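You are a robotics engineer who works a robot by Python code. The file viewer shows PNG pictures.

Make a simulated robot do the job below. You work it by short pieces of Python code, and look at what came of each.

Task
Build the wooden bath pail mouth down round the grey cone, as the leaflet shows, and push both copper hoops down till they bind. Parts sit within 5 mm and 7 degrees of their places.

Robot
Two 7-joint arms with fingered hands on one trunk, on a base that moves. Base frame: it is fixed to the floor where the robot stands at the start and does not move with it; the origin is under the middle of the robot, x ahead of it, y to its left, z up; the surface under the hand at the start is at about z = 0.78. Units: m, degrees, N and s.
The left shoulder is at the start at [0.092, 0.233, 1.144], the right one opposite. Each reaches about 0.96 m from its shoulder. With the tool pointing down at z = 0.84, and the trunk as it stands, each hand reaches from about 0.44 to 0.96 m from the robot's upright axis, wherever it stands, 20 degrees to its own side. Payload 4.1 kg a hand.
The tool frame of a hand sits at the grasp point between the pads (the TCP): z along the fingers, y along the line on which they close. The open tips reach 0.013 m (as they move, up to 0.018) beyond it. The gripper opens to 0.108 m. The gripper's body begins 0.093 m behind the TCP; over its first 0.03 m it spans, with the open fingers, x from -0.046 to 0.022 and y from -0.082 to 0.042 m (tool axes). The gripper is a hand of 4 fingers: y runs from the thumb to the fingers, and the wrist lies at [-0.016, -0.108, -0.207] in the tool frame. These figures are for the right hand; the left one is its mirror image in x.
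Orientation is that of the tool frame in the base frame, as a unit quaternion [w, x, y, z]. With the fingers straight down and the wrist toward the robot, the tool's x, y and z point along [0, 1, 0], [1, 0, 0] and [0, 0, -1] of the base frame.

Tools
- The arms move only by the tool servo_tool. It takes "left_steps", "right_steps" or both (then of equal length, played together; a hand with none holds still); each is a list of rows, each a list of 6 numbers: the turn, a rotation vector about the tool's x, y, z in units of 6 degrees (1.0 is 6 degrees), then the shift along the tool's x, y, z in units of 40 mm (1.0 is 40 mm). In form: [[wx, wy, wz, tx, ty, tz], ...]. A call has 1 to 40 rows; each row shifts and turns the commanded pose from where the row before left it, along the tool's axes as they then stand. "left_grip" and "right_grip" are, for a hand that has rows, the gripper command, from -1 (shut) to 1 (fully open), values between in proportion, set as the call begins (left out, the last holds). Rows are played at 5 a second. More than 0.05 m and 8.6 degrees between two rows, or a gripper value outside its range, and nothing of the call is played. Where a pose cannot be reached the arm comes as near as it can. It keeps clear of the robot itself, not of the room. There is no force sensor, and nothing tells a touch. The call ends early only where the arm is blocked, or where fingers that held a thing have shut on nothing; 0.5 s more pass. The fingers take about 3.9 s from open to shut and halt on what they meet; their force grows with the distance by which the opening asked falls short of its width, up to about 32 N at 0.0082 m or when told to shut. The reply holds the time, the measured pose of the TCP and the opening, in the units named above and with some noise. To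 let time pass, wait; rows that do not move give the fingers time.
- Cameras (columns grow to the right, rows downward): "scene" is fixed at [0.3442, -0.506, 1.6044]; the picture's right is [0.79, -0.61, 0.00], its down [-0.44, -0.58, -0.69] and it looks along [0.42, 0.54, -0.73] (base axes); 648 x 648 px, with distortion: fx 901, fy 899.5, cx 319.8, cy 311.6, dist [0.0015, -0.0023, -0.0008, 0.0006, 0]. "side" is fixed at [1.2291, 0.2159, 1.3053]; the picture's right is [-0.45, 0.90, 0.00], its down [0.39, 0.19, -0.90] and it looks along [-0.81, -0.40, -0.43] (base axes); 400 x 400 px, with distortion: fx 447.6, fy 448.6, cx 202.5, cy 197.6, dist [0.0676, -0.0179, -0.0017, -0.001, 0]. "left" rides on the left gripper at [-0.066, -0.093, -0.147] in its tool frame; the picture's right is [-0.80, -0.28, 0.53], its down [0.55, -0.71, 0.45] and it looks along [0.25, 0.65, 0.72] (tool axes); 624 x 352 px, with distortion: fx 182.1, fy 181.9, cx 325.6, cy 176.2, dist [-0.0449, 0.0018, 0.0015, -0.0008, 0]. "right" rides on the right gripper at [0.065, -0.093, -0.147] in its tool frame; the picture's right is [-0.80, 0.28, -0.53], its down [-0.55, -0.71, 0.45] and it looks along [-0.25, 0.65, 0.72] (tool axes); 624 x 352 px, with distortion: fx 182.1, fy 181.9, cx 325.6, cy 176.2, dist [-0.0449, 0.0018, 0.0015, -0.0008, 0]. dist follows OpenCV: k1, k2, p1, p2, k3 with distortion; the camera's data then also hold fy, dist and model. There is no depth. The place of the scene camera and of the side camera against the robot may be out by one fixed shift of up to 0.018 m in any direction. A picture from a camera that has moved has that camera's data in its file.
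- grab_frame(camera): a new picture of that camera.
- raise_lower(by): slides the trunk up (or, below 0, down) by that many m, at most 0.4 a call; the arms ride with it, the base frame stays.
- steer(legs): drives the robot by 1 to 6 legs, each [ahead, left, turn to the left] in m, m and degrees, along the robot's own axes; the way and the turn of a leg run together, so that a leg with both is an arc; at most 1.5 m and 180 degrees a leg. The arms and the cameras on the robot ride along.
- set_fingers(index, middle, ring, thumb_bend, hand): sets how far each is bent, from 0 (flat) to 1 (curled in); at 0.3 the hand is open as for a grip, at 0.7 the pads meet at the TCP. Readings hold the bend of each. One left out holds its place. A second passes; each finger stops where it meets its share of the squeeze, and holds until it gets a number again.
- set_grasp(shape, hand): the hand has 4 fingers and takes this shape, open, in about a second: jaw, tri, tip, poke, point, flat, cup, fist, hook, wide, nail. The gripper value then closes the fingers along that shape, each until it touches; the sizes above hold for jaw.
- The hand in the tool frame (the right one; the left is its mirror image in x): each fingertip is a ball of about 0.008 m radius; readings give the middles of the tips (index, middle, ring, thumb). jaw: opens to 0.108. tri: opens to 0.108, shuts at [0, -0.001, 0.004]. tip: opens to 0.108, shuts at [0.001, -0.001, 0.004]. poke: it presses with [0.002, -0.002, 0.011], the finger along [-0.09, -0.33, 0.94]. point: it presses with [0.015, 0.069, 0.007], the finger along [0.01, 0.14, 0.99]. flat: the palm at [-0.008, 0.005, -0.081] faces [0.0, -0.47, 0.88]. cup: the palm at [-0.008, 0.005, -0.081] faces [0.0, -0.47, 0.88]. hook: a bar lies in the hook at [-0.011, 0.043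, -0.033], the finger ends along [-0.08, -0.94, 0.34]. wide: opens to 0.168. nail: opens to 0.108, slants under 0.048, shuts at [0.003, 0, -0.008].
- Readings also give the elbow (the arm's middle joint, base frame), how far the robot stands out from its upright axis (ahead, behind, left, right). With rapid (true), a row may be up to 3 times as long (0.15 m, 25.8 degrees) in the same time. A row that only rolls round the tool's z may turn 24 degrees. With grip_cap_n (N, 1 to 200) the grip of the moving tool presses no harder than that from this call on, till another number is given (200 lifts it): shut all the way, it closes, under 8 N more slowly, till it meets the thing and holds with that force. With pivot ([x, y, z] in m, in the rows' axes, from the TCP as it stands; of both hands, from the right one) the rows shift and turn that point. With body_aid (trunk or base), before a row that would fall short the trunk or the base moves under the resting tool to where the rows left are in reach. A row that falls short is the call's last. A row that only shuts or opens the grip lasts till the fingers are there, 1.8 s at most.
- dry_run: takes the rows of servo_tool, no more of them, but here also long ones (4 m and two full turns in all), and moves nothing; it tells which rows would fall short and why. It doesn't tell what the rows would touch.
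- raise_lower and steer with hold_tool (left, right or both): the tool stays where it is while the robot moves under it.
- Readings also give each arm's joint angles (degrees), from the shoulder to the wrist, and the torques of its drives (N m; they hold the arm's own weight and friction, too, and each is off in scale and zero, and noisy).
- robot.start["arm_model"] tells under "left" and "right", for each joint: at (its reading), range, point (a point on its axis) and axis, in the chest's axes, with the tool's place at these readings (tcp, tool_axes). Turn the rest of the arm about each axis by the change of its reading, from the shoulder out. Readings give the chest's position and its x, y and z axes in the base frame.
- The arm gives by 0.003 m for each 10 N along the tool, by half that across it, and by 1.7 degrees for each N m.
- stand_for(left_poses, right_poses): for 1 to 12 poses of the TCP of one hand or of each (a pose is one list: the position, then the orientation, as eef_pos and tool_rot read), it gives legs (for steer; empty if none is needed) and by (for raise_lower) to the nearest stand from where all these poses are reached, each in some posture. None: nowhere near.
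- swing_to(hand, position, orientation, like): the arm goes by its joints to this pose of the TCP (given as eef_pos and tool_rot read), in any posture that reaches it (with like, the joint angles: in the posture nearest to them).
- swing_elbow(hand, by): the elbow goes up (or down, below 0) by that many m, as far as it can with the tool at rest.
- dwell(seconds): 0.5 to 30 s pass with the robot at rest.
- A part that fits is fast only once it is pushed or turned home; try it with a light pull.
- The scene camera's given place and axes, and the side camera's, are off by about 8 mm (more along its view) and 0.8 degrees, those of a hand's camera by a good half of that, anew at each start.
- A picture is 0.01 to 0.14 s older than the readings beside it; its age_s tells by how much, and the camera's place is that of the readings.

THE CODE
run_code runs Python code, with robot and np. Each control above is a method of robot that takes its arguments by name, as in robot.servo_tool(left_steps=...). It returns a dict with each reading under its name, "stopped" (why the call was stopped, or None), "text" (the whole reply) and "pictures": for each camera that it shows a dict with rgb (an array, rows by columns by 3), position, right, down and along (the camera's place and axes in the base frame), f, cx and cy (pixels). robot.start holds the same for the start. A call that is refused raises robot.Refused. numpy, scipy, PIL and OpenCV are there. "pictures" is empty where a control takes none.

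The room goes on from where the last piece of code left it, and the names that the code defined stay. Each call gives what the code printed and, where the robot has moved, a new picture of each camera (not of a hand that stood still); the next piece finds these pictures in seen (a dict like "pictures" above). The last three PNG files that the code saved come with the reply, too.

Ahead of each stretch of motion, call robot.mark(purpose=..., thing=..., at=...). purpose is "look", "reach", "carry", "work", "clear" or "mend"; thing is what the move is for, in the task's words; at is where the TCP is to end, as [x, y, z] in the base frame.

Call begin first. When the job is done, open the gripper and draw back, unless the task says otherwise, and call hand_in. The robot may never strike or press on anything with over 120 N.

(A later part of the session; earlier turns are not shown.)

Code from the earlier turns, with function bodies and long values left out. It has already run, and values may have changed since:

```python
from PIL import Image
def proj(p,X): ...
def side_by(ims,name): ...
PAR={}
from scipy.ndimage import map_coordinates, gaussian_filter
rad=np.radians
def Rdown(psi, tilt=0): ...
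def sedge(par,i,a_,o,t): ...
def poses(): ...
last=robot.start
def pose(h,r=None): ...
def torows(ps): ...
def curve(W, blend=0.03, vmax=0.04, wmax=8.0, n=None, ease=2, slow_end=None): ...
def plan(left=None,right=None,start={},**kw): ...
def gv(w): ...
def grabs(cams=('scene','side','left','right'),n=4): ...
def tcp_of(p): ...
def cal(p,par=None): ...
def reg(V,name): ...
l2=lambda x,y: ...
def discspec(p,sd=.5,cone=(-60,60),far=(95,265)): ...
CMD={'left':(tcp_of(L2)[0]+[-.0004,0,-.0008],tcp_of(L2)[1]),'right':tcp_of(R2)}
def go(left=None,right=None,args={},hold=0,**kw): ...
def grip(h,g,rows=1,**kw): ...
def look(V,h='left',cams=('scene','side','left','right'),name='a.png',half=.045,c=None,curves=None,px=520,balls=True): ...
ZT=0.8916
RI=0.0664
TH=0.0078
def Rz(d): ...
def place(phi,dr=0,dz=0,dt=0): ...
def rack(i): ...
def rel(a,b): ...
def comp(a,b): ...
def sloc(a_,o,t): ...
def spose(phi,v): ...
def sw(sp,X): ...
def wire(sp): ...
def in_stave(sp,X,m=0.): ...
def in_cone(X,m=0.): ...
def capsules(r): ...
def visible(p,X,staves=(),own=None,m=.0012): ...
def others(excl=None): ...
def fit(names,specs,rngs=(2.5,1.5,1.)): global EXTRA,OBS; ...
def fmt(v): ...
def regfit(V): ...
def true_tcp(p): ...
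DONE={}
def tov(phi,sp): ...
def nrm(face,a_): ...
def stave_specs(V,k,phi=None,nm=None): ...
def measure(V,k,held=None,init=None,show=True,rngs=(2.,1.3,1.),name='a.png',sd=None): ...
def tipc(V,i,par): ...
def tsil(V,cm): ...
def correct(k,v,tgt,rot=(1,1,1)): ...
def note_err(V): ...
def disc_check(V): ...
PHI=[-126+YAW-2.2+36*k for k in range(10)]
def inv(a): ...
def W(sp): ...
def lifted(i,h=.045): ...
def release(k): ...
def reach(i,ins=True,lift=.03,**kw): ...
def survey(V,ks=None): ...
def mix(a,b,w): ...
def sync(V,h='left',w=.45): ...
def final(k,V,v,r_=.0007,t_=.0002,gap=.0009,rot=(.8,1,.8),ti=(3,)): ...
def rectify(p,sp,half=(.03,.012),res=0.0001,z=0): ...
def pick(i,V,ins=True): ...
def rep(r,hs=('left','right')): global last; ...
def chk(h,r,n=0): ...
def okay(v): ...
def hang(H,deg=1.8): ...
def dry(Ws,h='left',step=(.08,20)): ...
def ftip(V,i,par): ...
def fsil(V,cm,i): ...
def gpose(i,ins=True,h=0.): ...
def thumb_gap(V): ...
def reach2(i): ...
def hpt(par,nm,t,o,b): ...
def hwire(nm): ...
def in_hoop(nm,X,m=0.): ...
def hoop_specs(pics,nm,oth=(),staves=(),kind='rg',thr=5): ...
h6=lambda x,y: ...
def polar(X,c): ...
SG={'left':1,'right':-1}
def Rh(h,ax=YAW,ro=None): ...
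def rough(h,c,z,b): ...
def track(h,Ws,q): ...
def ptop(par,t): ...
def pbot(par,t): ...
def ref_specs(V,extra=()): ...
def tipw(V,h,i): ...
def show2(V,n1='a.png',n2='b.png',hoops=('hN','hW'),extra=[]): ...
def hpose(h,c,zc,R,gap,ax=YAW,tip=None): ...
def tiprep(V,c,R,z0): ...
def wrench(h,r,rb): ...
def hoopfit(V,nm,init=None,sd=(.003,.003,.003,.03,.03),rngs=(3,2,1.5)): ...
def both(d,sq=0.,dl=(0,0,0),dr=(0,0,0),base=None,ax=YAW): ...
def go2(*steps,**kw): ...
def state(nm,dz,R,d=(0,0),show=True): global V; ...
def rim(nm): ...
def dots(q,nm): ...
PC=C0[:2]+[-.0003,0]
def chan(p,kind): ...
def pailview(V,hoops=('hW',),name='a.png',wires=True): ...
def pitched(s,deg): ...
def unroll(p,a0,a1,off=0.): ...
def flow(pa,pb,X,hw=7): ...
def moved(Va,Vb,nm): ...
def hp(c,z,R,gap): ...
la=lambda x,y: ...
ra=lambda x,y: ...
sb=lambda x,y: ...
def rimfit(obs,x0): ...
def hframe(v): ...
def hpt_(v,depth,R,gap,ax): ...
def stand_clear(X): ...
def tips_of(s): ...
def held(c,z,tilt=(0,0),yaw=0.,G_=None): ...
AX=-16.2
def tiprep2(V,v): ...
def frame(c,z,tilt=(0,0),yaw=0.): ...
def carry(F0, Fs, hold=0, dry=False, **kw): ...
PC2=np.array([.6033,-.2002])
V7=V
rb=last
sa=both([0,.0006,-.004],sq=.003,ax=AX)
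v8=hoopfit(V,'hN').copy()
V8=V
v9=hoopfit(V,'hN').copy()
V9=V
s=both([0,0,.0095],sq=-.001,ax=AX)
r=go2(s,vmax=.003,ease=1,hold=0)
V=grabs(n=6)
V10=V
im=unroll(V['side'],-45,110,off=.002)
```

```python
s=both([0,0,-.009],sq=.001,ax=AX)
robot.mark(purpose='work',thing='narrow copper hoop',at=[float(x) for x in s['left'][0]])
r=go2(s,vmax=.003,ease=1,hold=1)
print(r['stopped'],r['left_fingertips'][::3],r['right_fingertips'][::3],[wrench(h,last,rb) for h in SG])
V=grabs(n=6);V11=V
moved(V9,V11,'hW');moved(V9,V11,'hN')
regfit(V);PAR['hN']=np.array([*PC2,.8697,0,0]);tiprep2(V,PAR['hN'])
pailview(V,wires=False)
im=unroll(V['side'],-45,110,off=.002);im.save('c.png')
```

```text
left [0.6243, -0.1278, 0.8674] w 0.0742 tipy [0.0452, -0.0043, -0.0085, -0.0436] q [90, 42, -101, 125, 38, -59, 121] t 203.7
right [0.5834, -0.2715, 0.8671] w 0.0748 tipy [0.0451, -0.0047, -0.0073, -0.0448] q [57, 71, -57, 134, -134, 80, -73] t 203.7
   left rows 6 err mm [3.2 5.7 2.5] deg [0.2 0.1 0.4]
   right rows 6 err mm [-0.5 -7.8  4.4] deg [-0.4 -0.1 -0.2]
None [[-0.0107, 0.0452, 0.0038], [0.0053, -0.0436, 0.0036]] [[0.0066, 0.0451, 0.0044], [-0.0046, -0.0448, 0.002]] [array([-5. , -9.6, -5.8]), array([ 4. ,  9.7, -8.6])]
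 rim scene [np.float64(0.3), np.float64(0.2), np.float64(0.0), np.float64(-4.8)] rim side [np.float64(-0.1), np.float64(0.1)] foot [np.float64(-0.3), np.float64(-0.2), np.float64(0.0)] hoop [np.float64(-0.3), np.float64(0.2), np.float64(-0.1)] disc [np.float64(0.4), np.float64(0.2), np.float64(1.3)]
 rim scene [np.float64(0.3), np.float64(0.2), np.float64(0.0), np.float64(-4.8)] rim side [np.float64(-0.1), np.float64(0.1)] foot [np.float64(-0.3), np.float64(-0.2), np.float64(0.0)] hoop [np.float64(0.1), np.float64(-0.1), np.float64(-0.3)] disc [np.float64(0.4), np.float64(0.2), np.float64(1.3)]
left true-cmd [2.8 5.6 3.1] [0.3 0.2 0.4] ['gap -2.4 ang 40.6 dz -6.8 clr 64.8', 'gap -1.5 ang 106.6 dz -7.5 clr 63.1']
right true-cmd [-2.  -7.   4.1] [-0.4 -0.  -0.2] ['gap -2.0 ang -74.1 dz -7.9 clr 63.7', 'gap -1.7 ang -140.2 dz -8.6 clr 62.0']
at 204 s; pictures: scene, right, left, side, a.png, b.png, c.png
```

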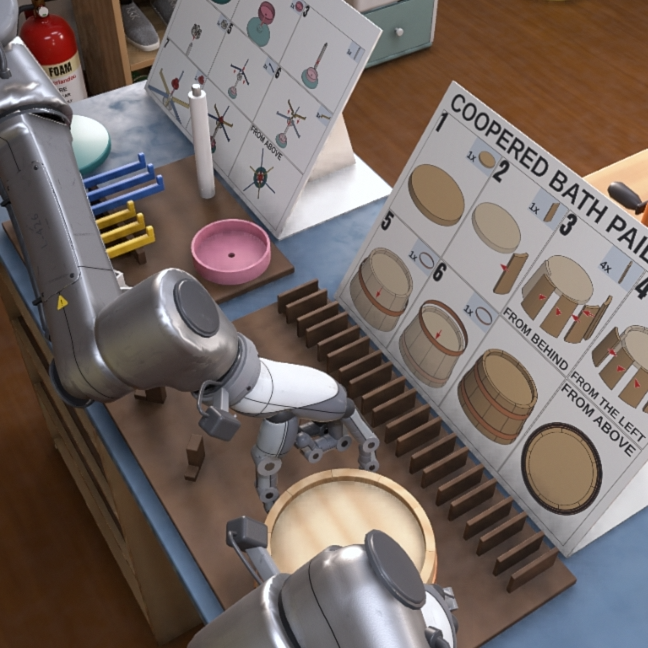

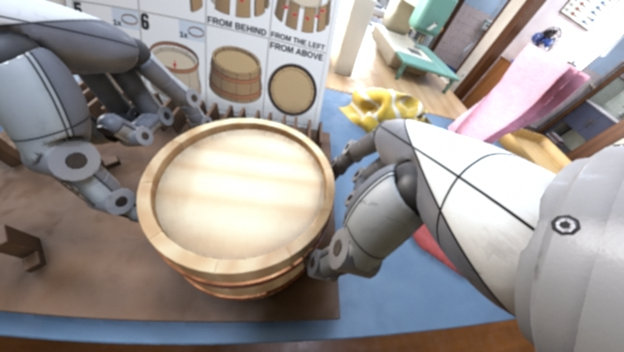

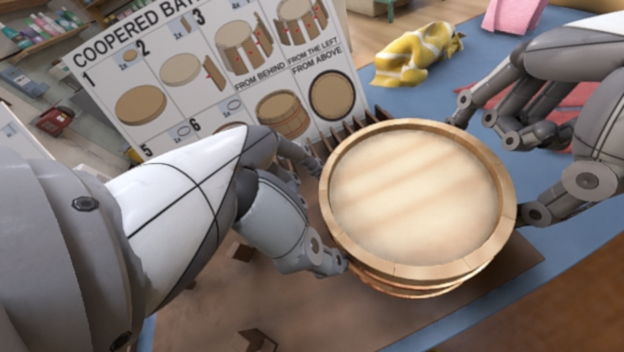

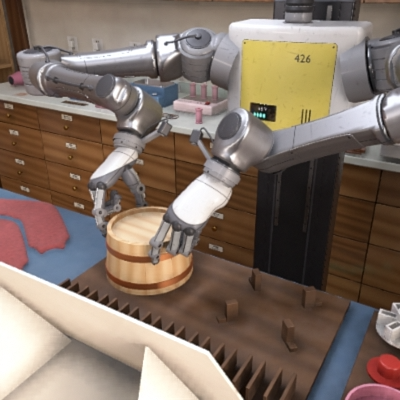

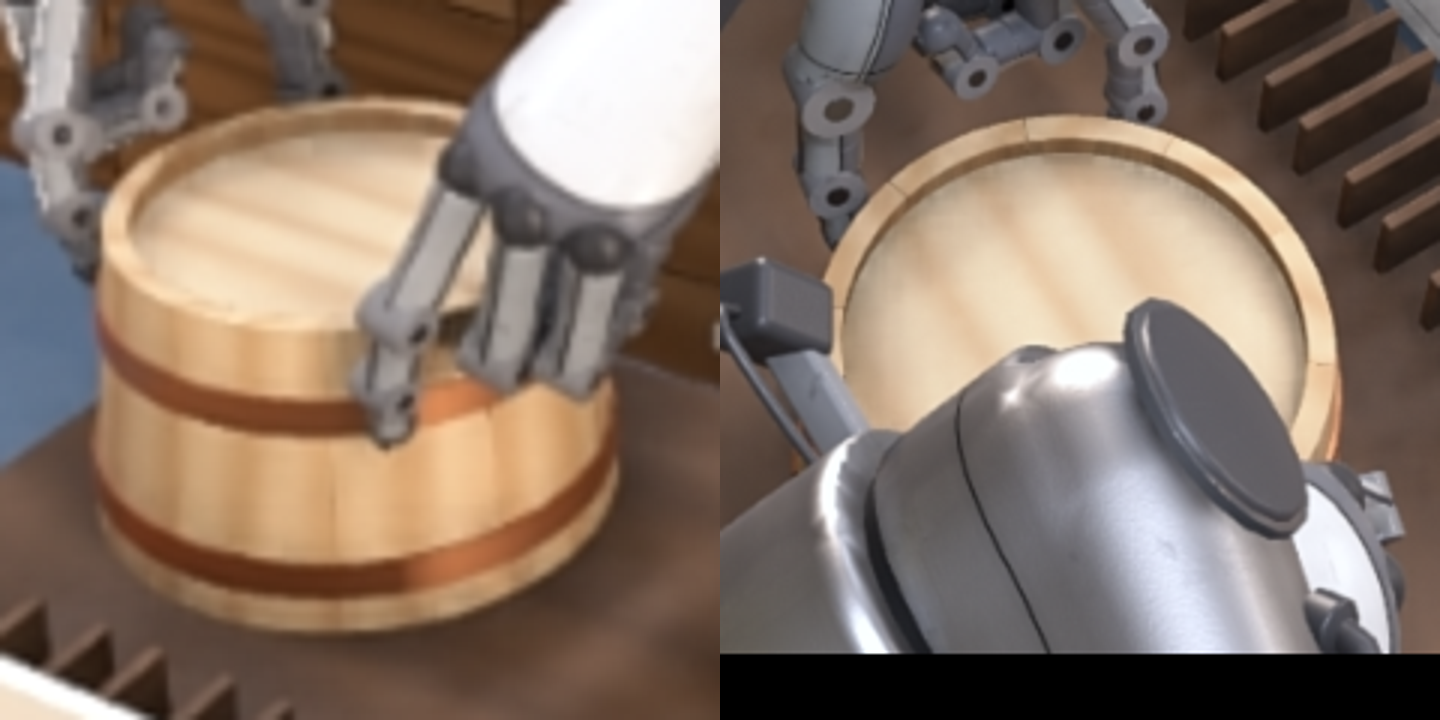

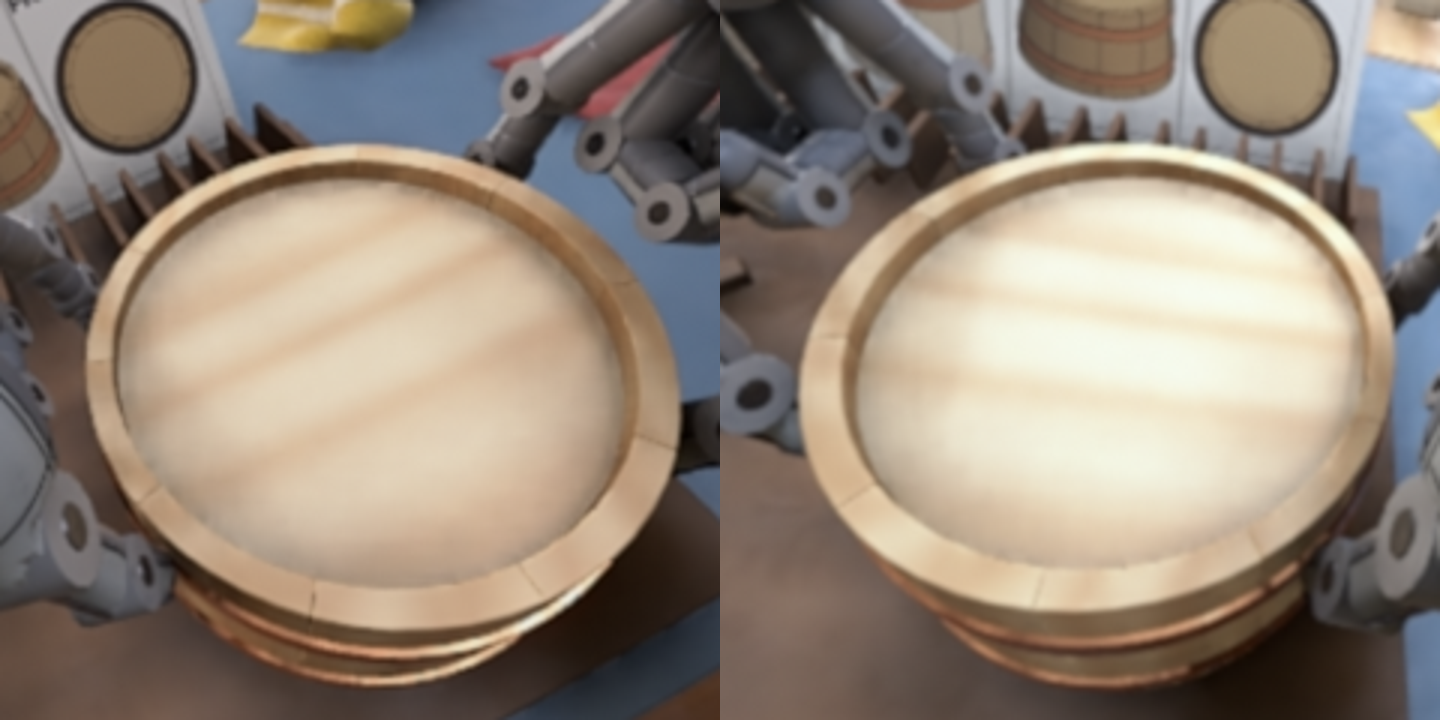

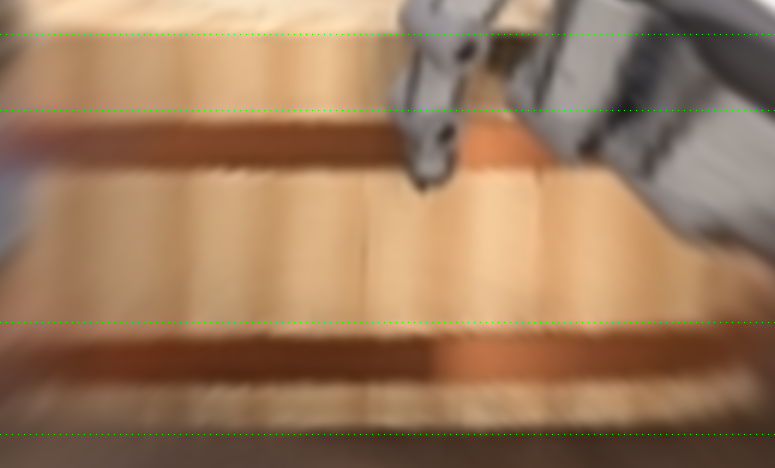

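```python
sa=both([0,0,.003],sq=-.010,ax=AX);sb=both([0,0,.006],sq=-.026,ax=AX);sc=both([-.004,0,.055],sq=-.05,ax=AX)
kw=dict(vmax=.012,blend=.012,ease=3)
pl=plan([s['left'] for s in (sa,sb,sc)],[s['right'] for s in (sa,sb,sc)],start=CMD,**kw)
d=robot.dry_run(**pl)['text'];print(d)
assert 'every row is in reach' in d
robot.mark(purpose='clear',thing='narrow copper hoop',at=[float(x) for x in sc['left'][0]])
r=go2(sa,sb,sc,**kw)
V=grabs(n=6);V12=V
moved(V11,V12,'hW');moved(V11,V12,'hN')
regfit(V);hoopfit(V,'hN');hoopfit(V,'hW')
pailview(V,wires=False)
im=unroll(V['side'],-45,110,off=.002);im.save('c.png')
```

```text
every row is in reach
left fingertips at the last pose, as now bent (base frame): [[0.675, -0.104, 0.917], [0.634, -0.062, 0.966], [0.633, -0.042, 0.97], [0.59, -0.076, 0.917]]
right fingertips at the last pose, as now bent (base frame): [[0.611, -0.322, 0.915], [0.554, -0.334, 0.963], [0.542, -0.351, 0.966], [0.524, -0.298, 0.915]]
left [0.6328, -0.0853, 0.9195] w 0.0629 tipy [0.0435, -0.0043, -0.0085, -0.034] q [95, 51, -101, 130, 44, -55, 117] t 206.7
right [0.5666, -0.3124, 0.9191] w 0.0692 tipy [0.0426, -0.0047, -0.0073, -0.0409] q [58, 83, -53, 137, -124, 74, -77] t 206.7
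   left rows 10 err mm [ 1.7  0.2 -0.4] deg [ 0.1  0.1 -0.1]
   right rows 10 err mm [ 0.7 -0.7  1.4] deg [-0.  -0.3  0. ]
 rim scene [np.float64(-0.8), np.float64(-0.6), np.float64(-0.4), np.float64(-5.0)] rim side [np.float64(0.2), np.float64(0.7)] foot [np.float64(0.5), np.float64(0.0), np.float64(0.2)] hoop [np.float64(0.3), np.float64(0.0), np.float64(0.2)] disc [np.float64(-5.0), np.float64(-3.5), np.float64(-3.5)]
 rim scene [np.float64(-0.8), np.float64(-0.6), np.float64(-0.4), np.float64(-5.0)] rim side [np.float64(0.2), np.float64(0.7)] foot [np.float64(0.5), np.float64(0.0), np.float64(0.2)] hoop [np.float64(0.2), np.float64(0.4), np.float64(0.7)] disc [np.float64(-5.0), np.float64(-3.5), np.float64(-3.5)]
hN [ 0.6031 -0.2008  0.8711] tilt deg [-0.97  1.01] from stand [ -20.5 -254.7] from pail [-0.2 -0.6] {'scene': 0, 'side': 23, 'left': 9, 'right': 10}
hW [ 0.6026 -0.2007  0.8173] tilt deg [-0.41  1.42] from stand [ -21.  -254.7] from pail [-0.7 -0.5] {'scene': 0, 'side': 28, 'left': 13, 'right': 20}
at 207 s; pictures: scene, right, left, side, a.png, b.png, c.png
```

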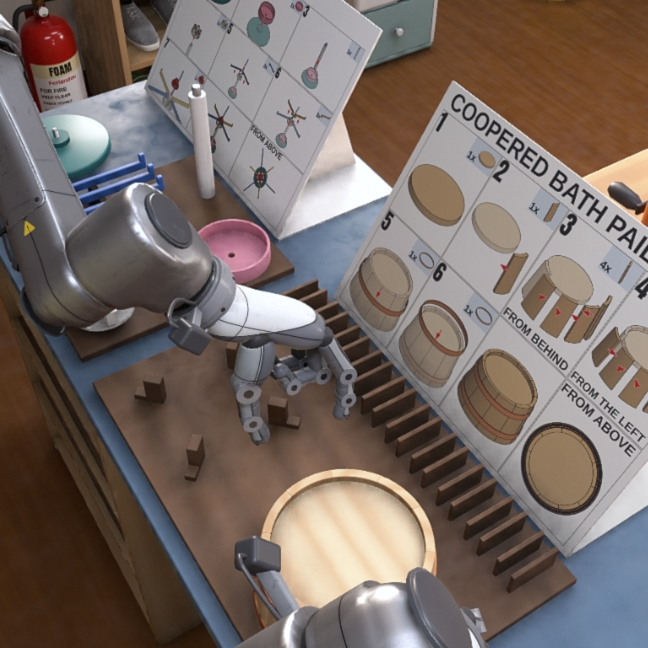

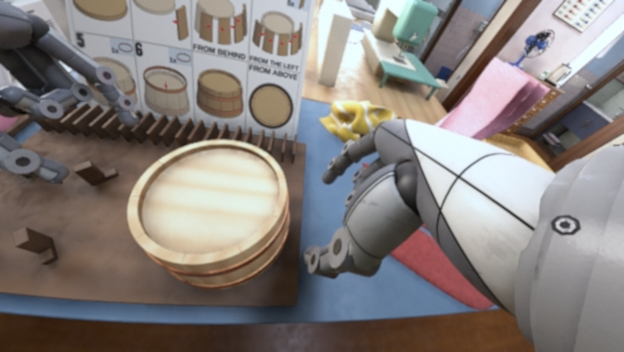

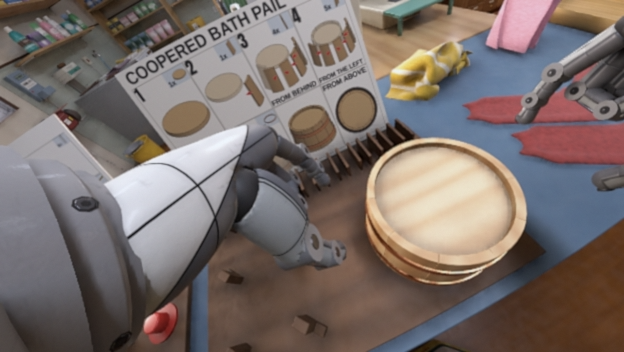

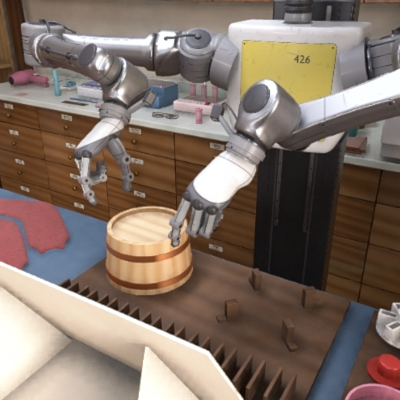

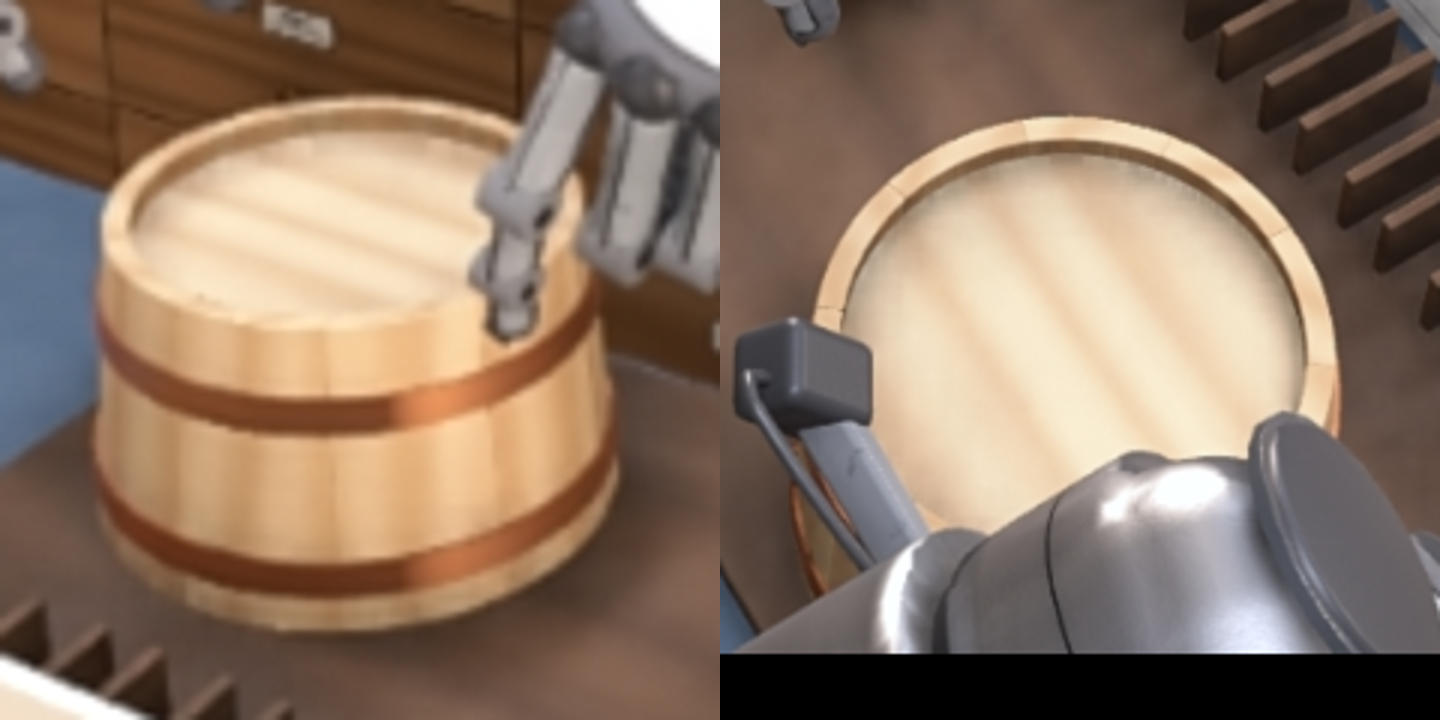

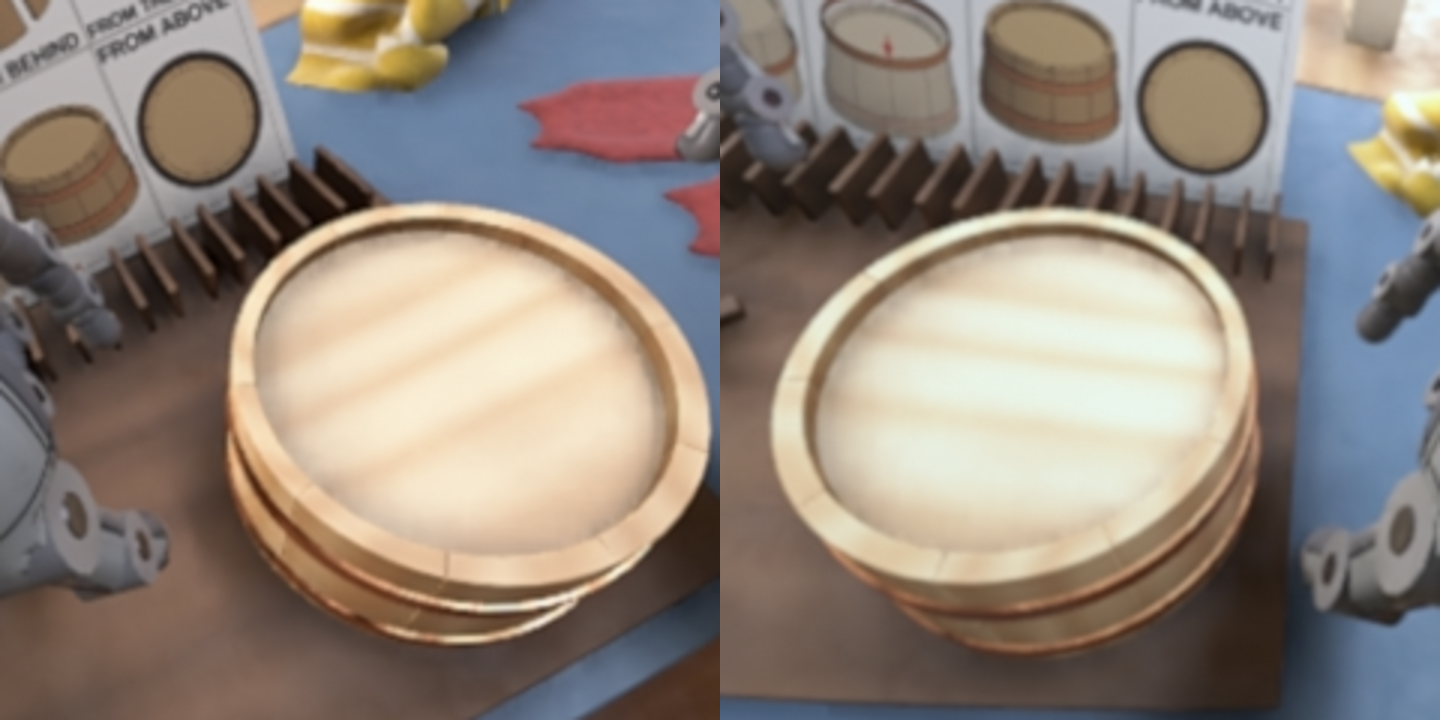

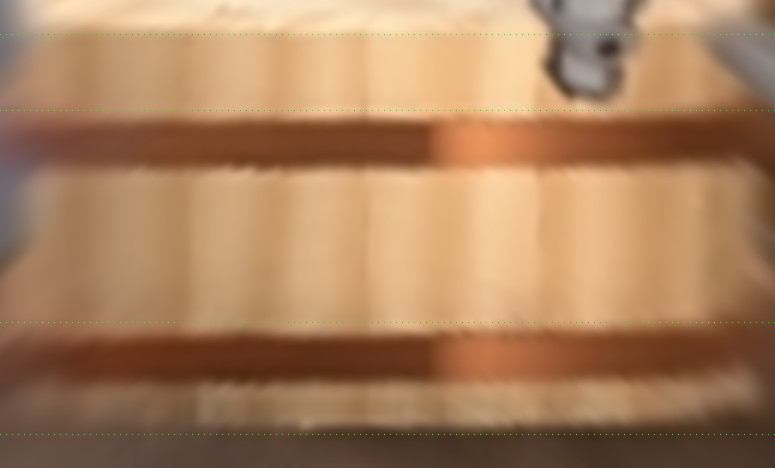

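```python
print(PHI,RI,TH,ZT)
seams=sorted([(PHI[k]+18+180)%360-180 for k in DONE]);print(np.round(seams,1))
rows=[]
an=np.arange(-180,180,.25);rr=np.arange(RI-.002,RI+TH+.002,.0002)
for cm in ('scene','left','right'):
    p=V12[cm];A_,R_=np.meshgrid(rad(an),rr)
    uv=proj(cal(p),np.stack([PC[0]+R_*np.cos(A_),PC[1]+R_*np.sin(A_),np.full_like(A_,ZT)],-1).reshape(-1,3))
    o=np.stack([map_coordinates(p['rgbf'][...,c],[uv[:,1],uv[:,0]],order=3) for c in range(3)],1).reshape(len(rr),len(an),3)
    L=o.mean(2)[(rr>RI+.002)&(rr<RI+TH-.002)].mean(0)
    from scipy.ndimage import gaussian_filter1d as gf
    D=gf(L,1.5,mode='wrap')-gf(L,6,mode='wrap')
    res=[]
    for s_ in seams:
        m=np.abs((an-s_+180)%360-180)<7;i=np.argmin(np.where(m,D,9));res.append((round(float((an[i]-s_+180)%360-180),1),round(float(D[i]),1)))
    print(cm,res)
    o=np.clip(o,0,255).astype(np.uint8).copy()
    for s_ in seams: o[:8,int((s_+180)*4)]=(0,255,0);o[-8:,int((s_+180)*4)]=(0,255,0)
    rows.append(o)
Image.fromarray(np.vstack(rows)).save('c.png')
```

```text
[-132.79999999999998, -96.79999999999998, -60.79999999999998, -24.799999999999983, 11.200000000000017, 47.20000000000002, 83.20000000000002, 119.20000000000002, 155.20000000000002, 191.20000000000002] 0.0664 0.0078 0.8916
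[-150.8 -114.8  -78.8  -42.8   -6.8   29.2   65.2  101.2  137.2  173.2]
scene [(0.8, -13.5), (-6.5, -1.8), (-1.2, -5.9), (-1.0, -5.7), (-1.0, -10.2), (-1.0, -5.6), (-1.2, -6.1), (-1.2, -6.2), (5.3, -25.2), (0.8, -6.5)]
left [(-0.5, -7.1), (-0.7, -3.5), (-0.5, -1.0), (-3.0, -2.5), (-0.7, -5.0), (0.0, -0.8), (-0.7, -5.9), (-1.5, -2.3), (-0.7, -12.9), (-0.5, -2.4)]
right [(-0.5, -4.8), (-1.2, -3.4), (-0.5, -1.0), (-1.7, -2.7), (-0.2, -2.3), (-0.7, -2.5), (-0.7, -7.3), (-1.0, -5.3), (-1.2, -4.5), (-0.7, -4.9)]
at 207 s; pictures: c.png
```

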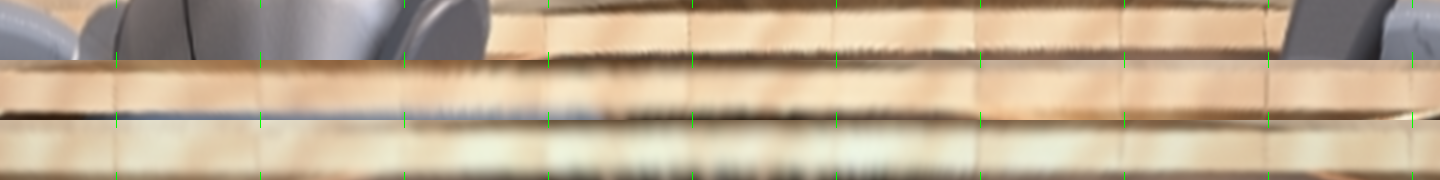

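```python
sd={'left':(np.array([.60,.04,1.0]),Rz(8)@CMD['left'][1]),'right':(np.array([.545,-.40,1.0]),CMD['right'][1])}
kw=dict(vmax=.025,ease=3)
pl=plan([sd['left']],[sd['right']],start=CMD,**kw)
d=robot.dry_run(**pl)['text'];print(d)
assert 'every row is in reach' in d
robot.mark(purpose='clear',thing='wooden bath pail',at=[float(x) for x in sd['left'][0]])
r=go2(sd,args=dict(left_grip=1,right_grip=1),**kw)
print(r['left_shape'],r['right_shape'],r['left_width'],r['right_width'])
V=grabs(n=6);V13=V
moved(V12,V13,'hW');moved(V12,V13,'hN')
regfit(V);hoopfit(V,'hN');hoopfit(V,'hW')
pailview(V,wires=False)
side_by([unroll(V['side'],-45,110,off=.002),unroll(V['scene'],-200,-60,off=.002)],'c.png')
side_by([Image.fromarray(np.asarray(robot.start['pictures']['scene']['rgb']).astype(np.uint8)),Image.fromarray(np.clip(V['scene']['rgbf'],0,255).astype(np.uint8))],'b.png')
```

```text
every row is in reach
left fingertips at the last pose, as now bent (base frame): [[0.644, 0.03, 0.997], [0.599, 0.063, 1.046], [0.596, 0.083, 1.05], [0.567, 0.042, 0.997]]
right fingertips at the last pose, as now bent (base frame): [[0.588, -0.409, 0.998], [0.533, -0.422, 1.045], [0.522, -0.439, 1.048], [0.507, -0.387, 0.998]]
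left [0.6004, 0.0404, 1.0005] w 0.1004 tipy [0.0613, -0.0043, -0.0085, -0.0611] q [103, 74, -101, 144, 54, -56, 112] t 209.1
right [0.5453, -0.3983, 0.9987] w 0.1047 tipy [0.0604, -0.0047, -0.0073, -0.0607] q [57, 107, -48, 133, -104, 57, -96] t 209.1
   left rows 10 err mm [0.4 0.4 0.5] deg [ 0.  -0.1 -0.1]
   right rows 10 err mm [ 0.3  1.7 -1.3] deg [-0.  -0.3  0. ]
tip tip 0.1004 0.1047
 rim scene [np.float64(0.0), np.float64(0.0), np.float64(0.0), np.float64(2.2)] rim side [np.float64(-0.1), np.float64(-0.1)] foot [np.float64(0.0), np.float64(0.0), np.float64(0.0)] hoop [np.float64(0.0), np.float64(0.0), np.float64(0.0)] disc [np.float64(-0.3), np.float64(0.3), np.float64(1.1)]
 rim scene [np.float64(0.0), np.float64(0.0), np.float64(0.0), np.float64(2.2)] rim side [np.float64(-0.1), np.float64(-0.1)] foot [np.float64(0.0), np.float64(0.0), np.float64(0.0)] hoop [np.float64(0.0), np.float64(0.0), np.float64(0.0)] disc [np.float64(-0.3), np.float64(0.3), np.float64(1.1)]
hN [ 0.6035 -0.2003  0.8696] tilt deg [0.41 0.  ] from stand [ -20.1 -254.3] from pail [ 0.2 -0.1] {'scene': 16, 'side': 28, 'left': 21, 'right': 20}
hW [ 0.6032 -0.2003  0.8166] tilt deg [-0.02  0.57] from stand [ -20.4 -254.3] from pail [-0.1 -0.2] {'scene': 12, 'side': 36, 'left': 26, 'right': 26}
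at 213 s; pictures: scene, right, left, side, a.png, c.png, b.png
```

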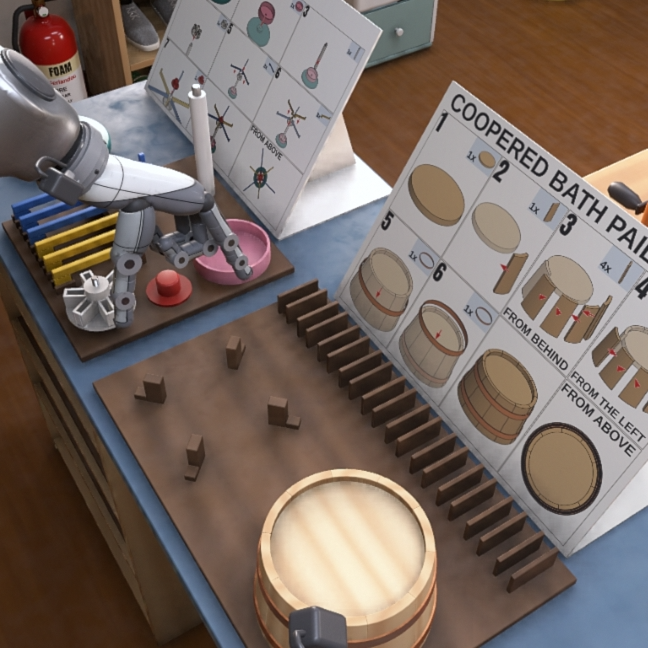

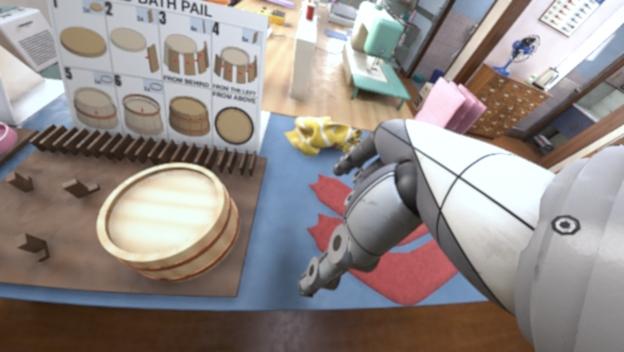

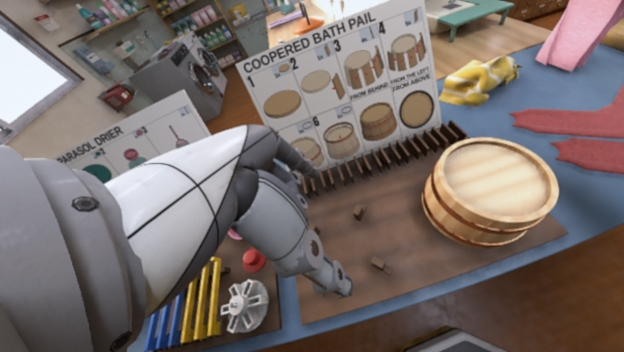

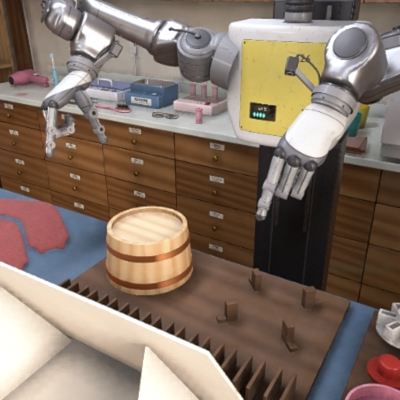

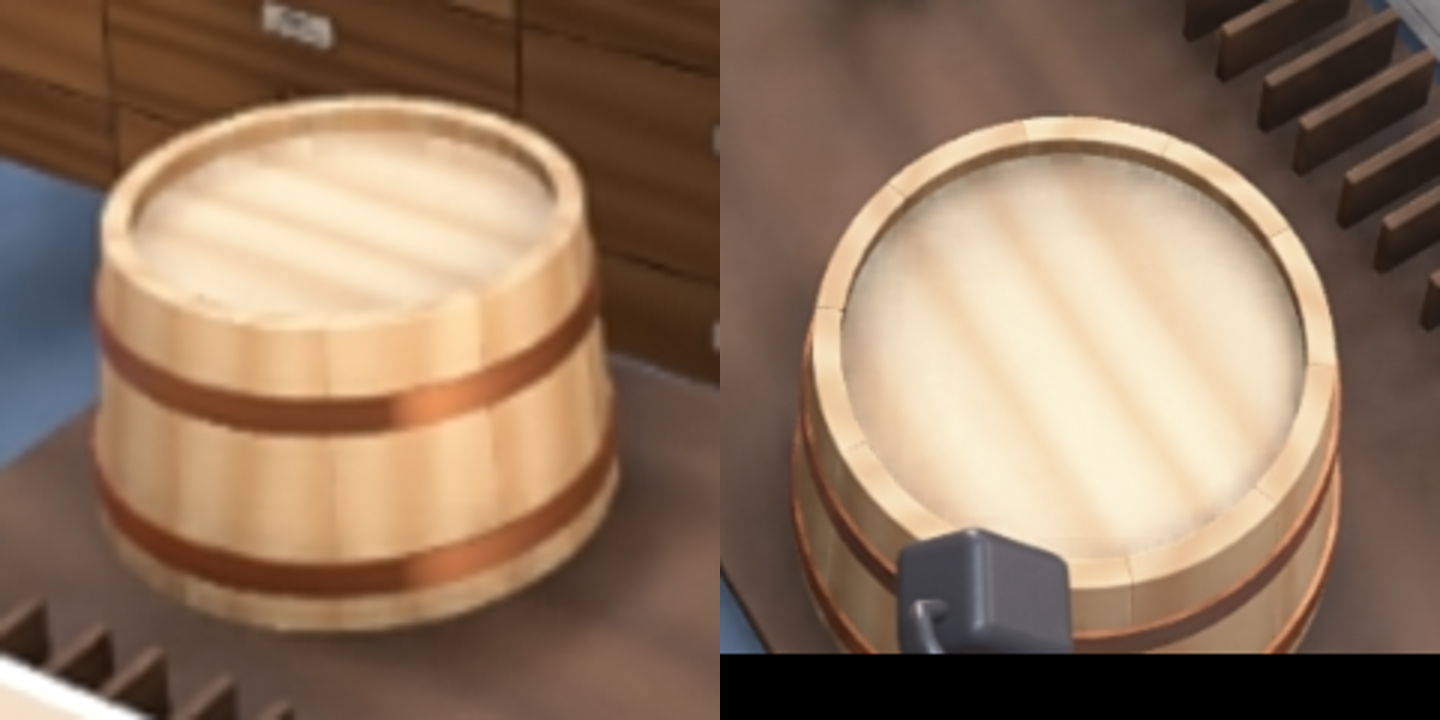

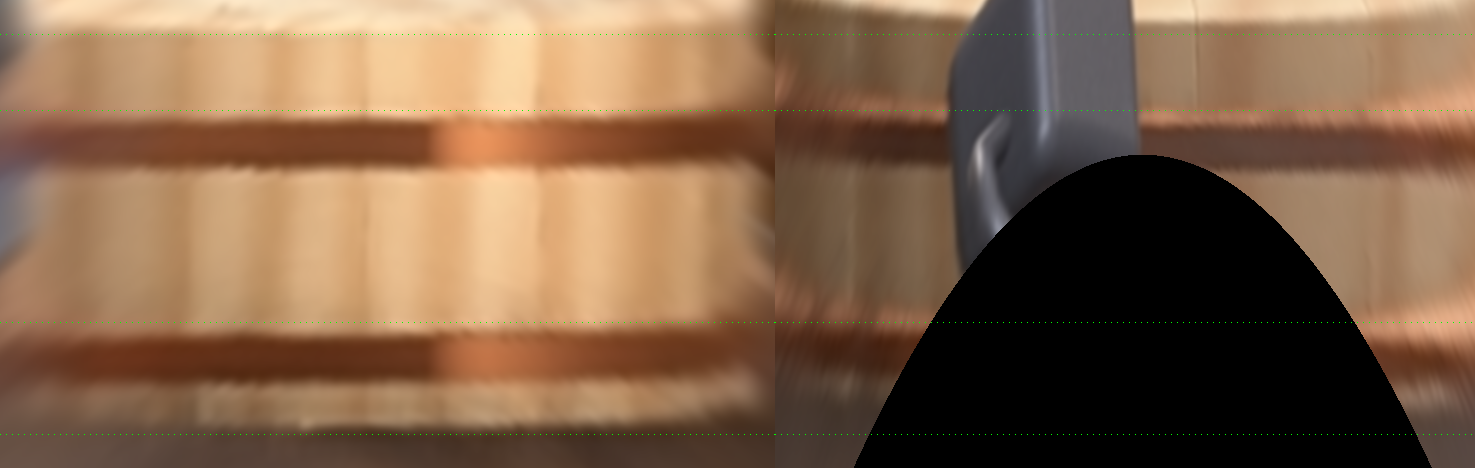

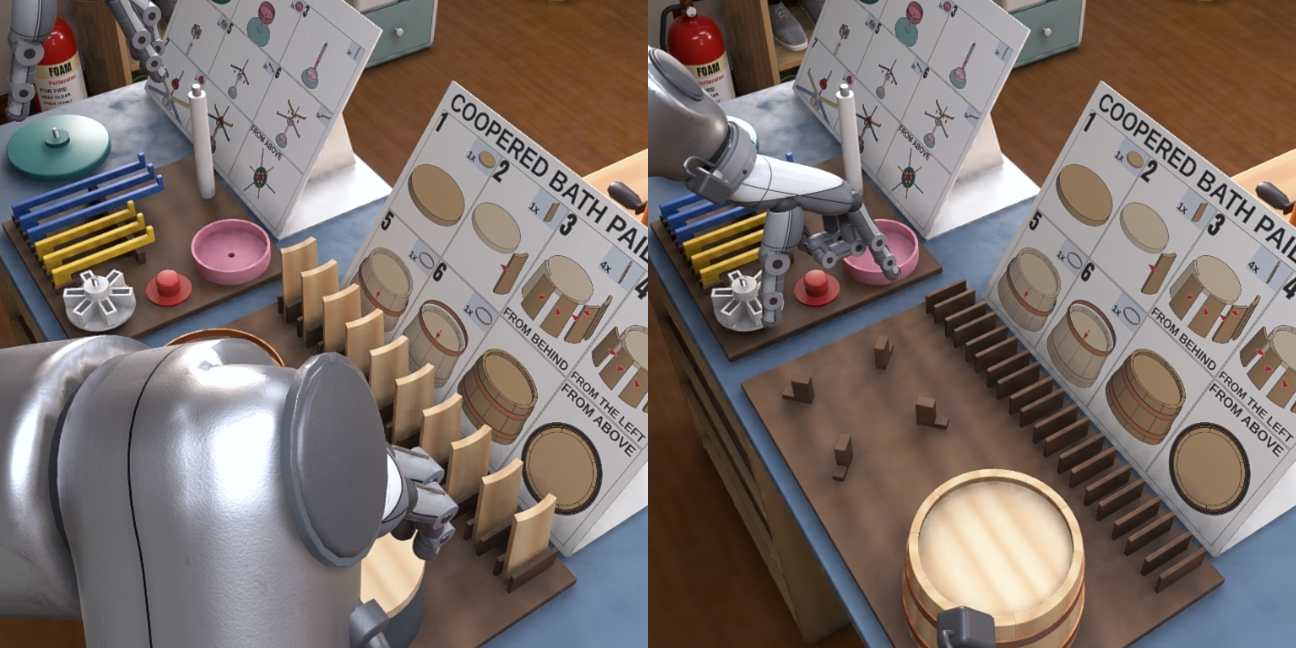

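Request:
hand_in()

```text
Handed in.
```

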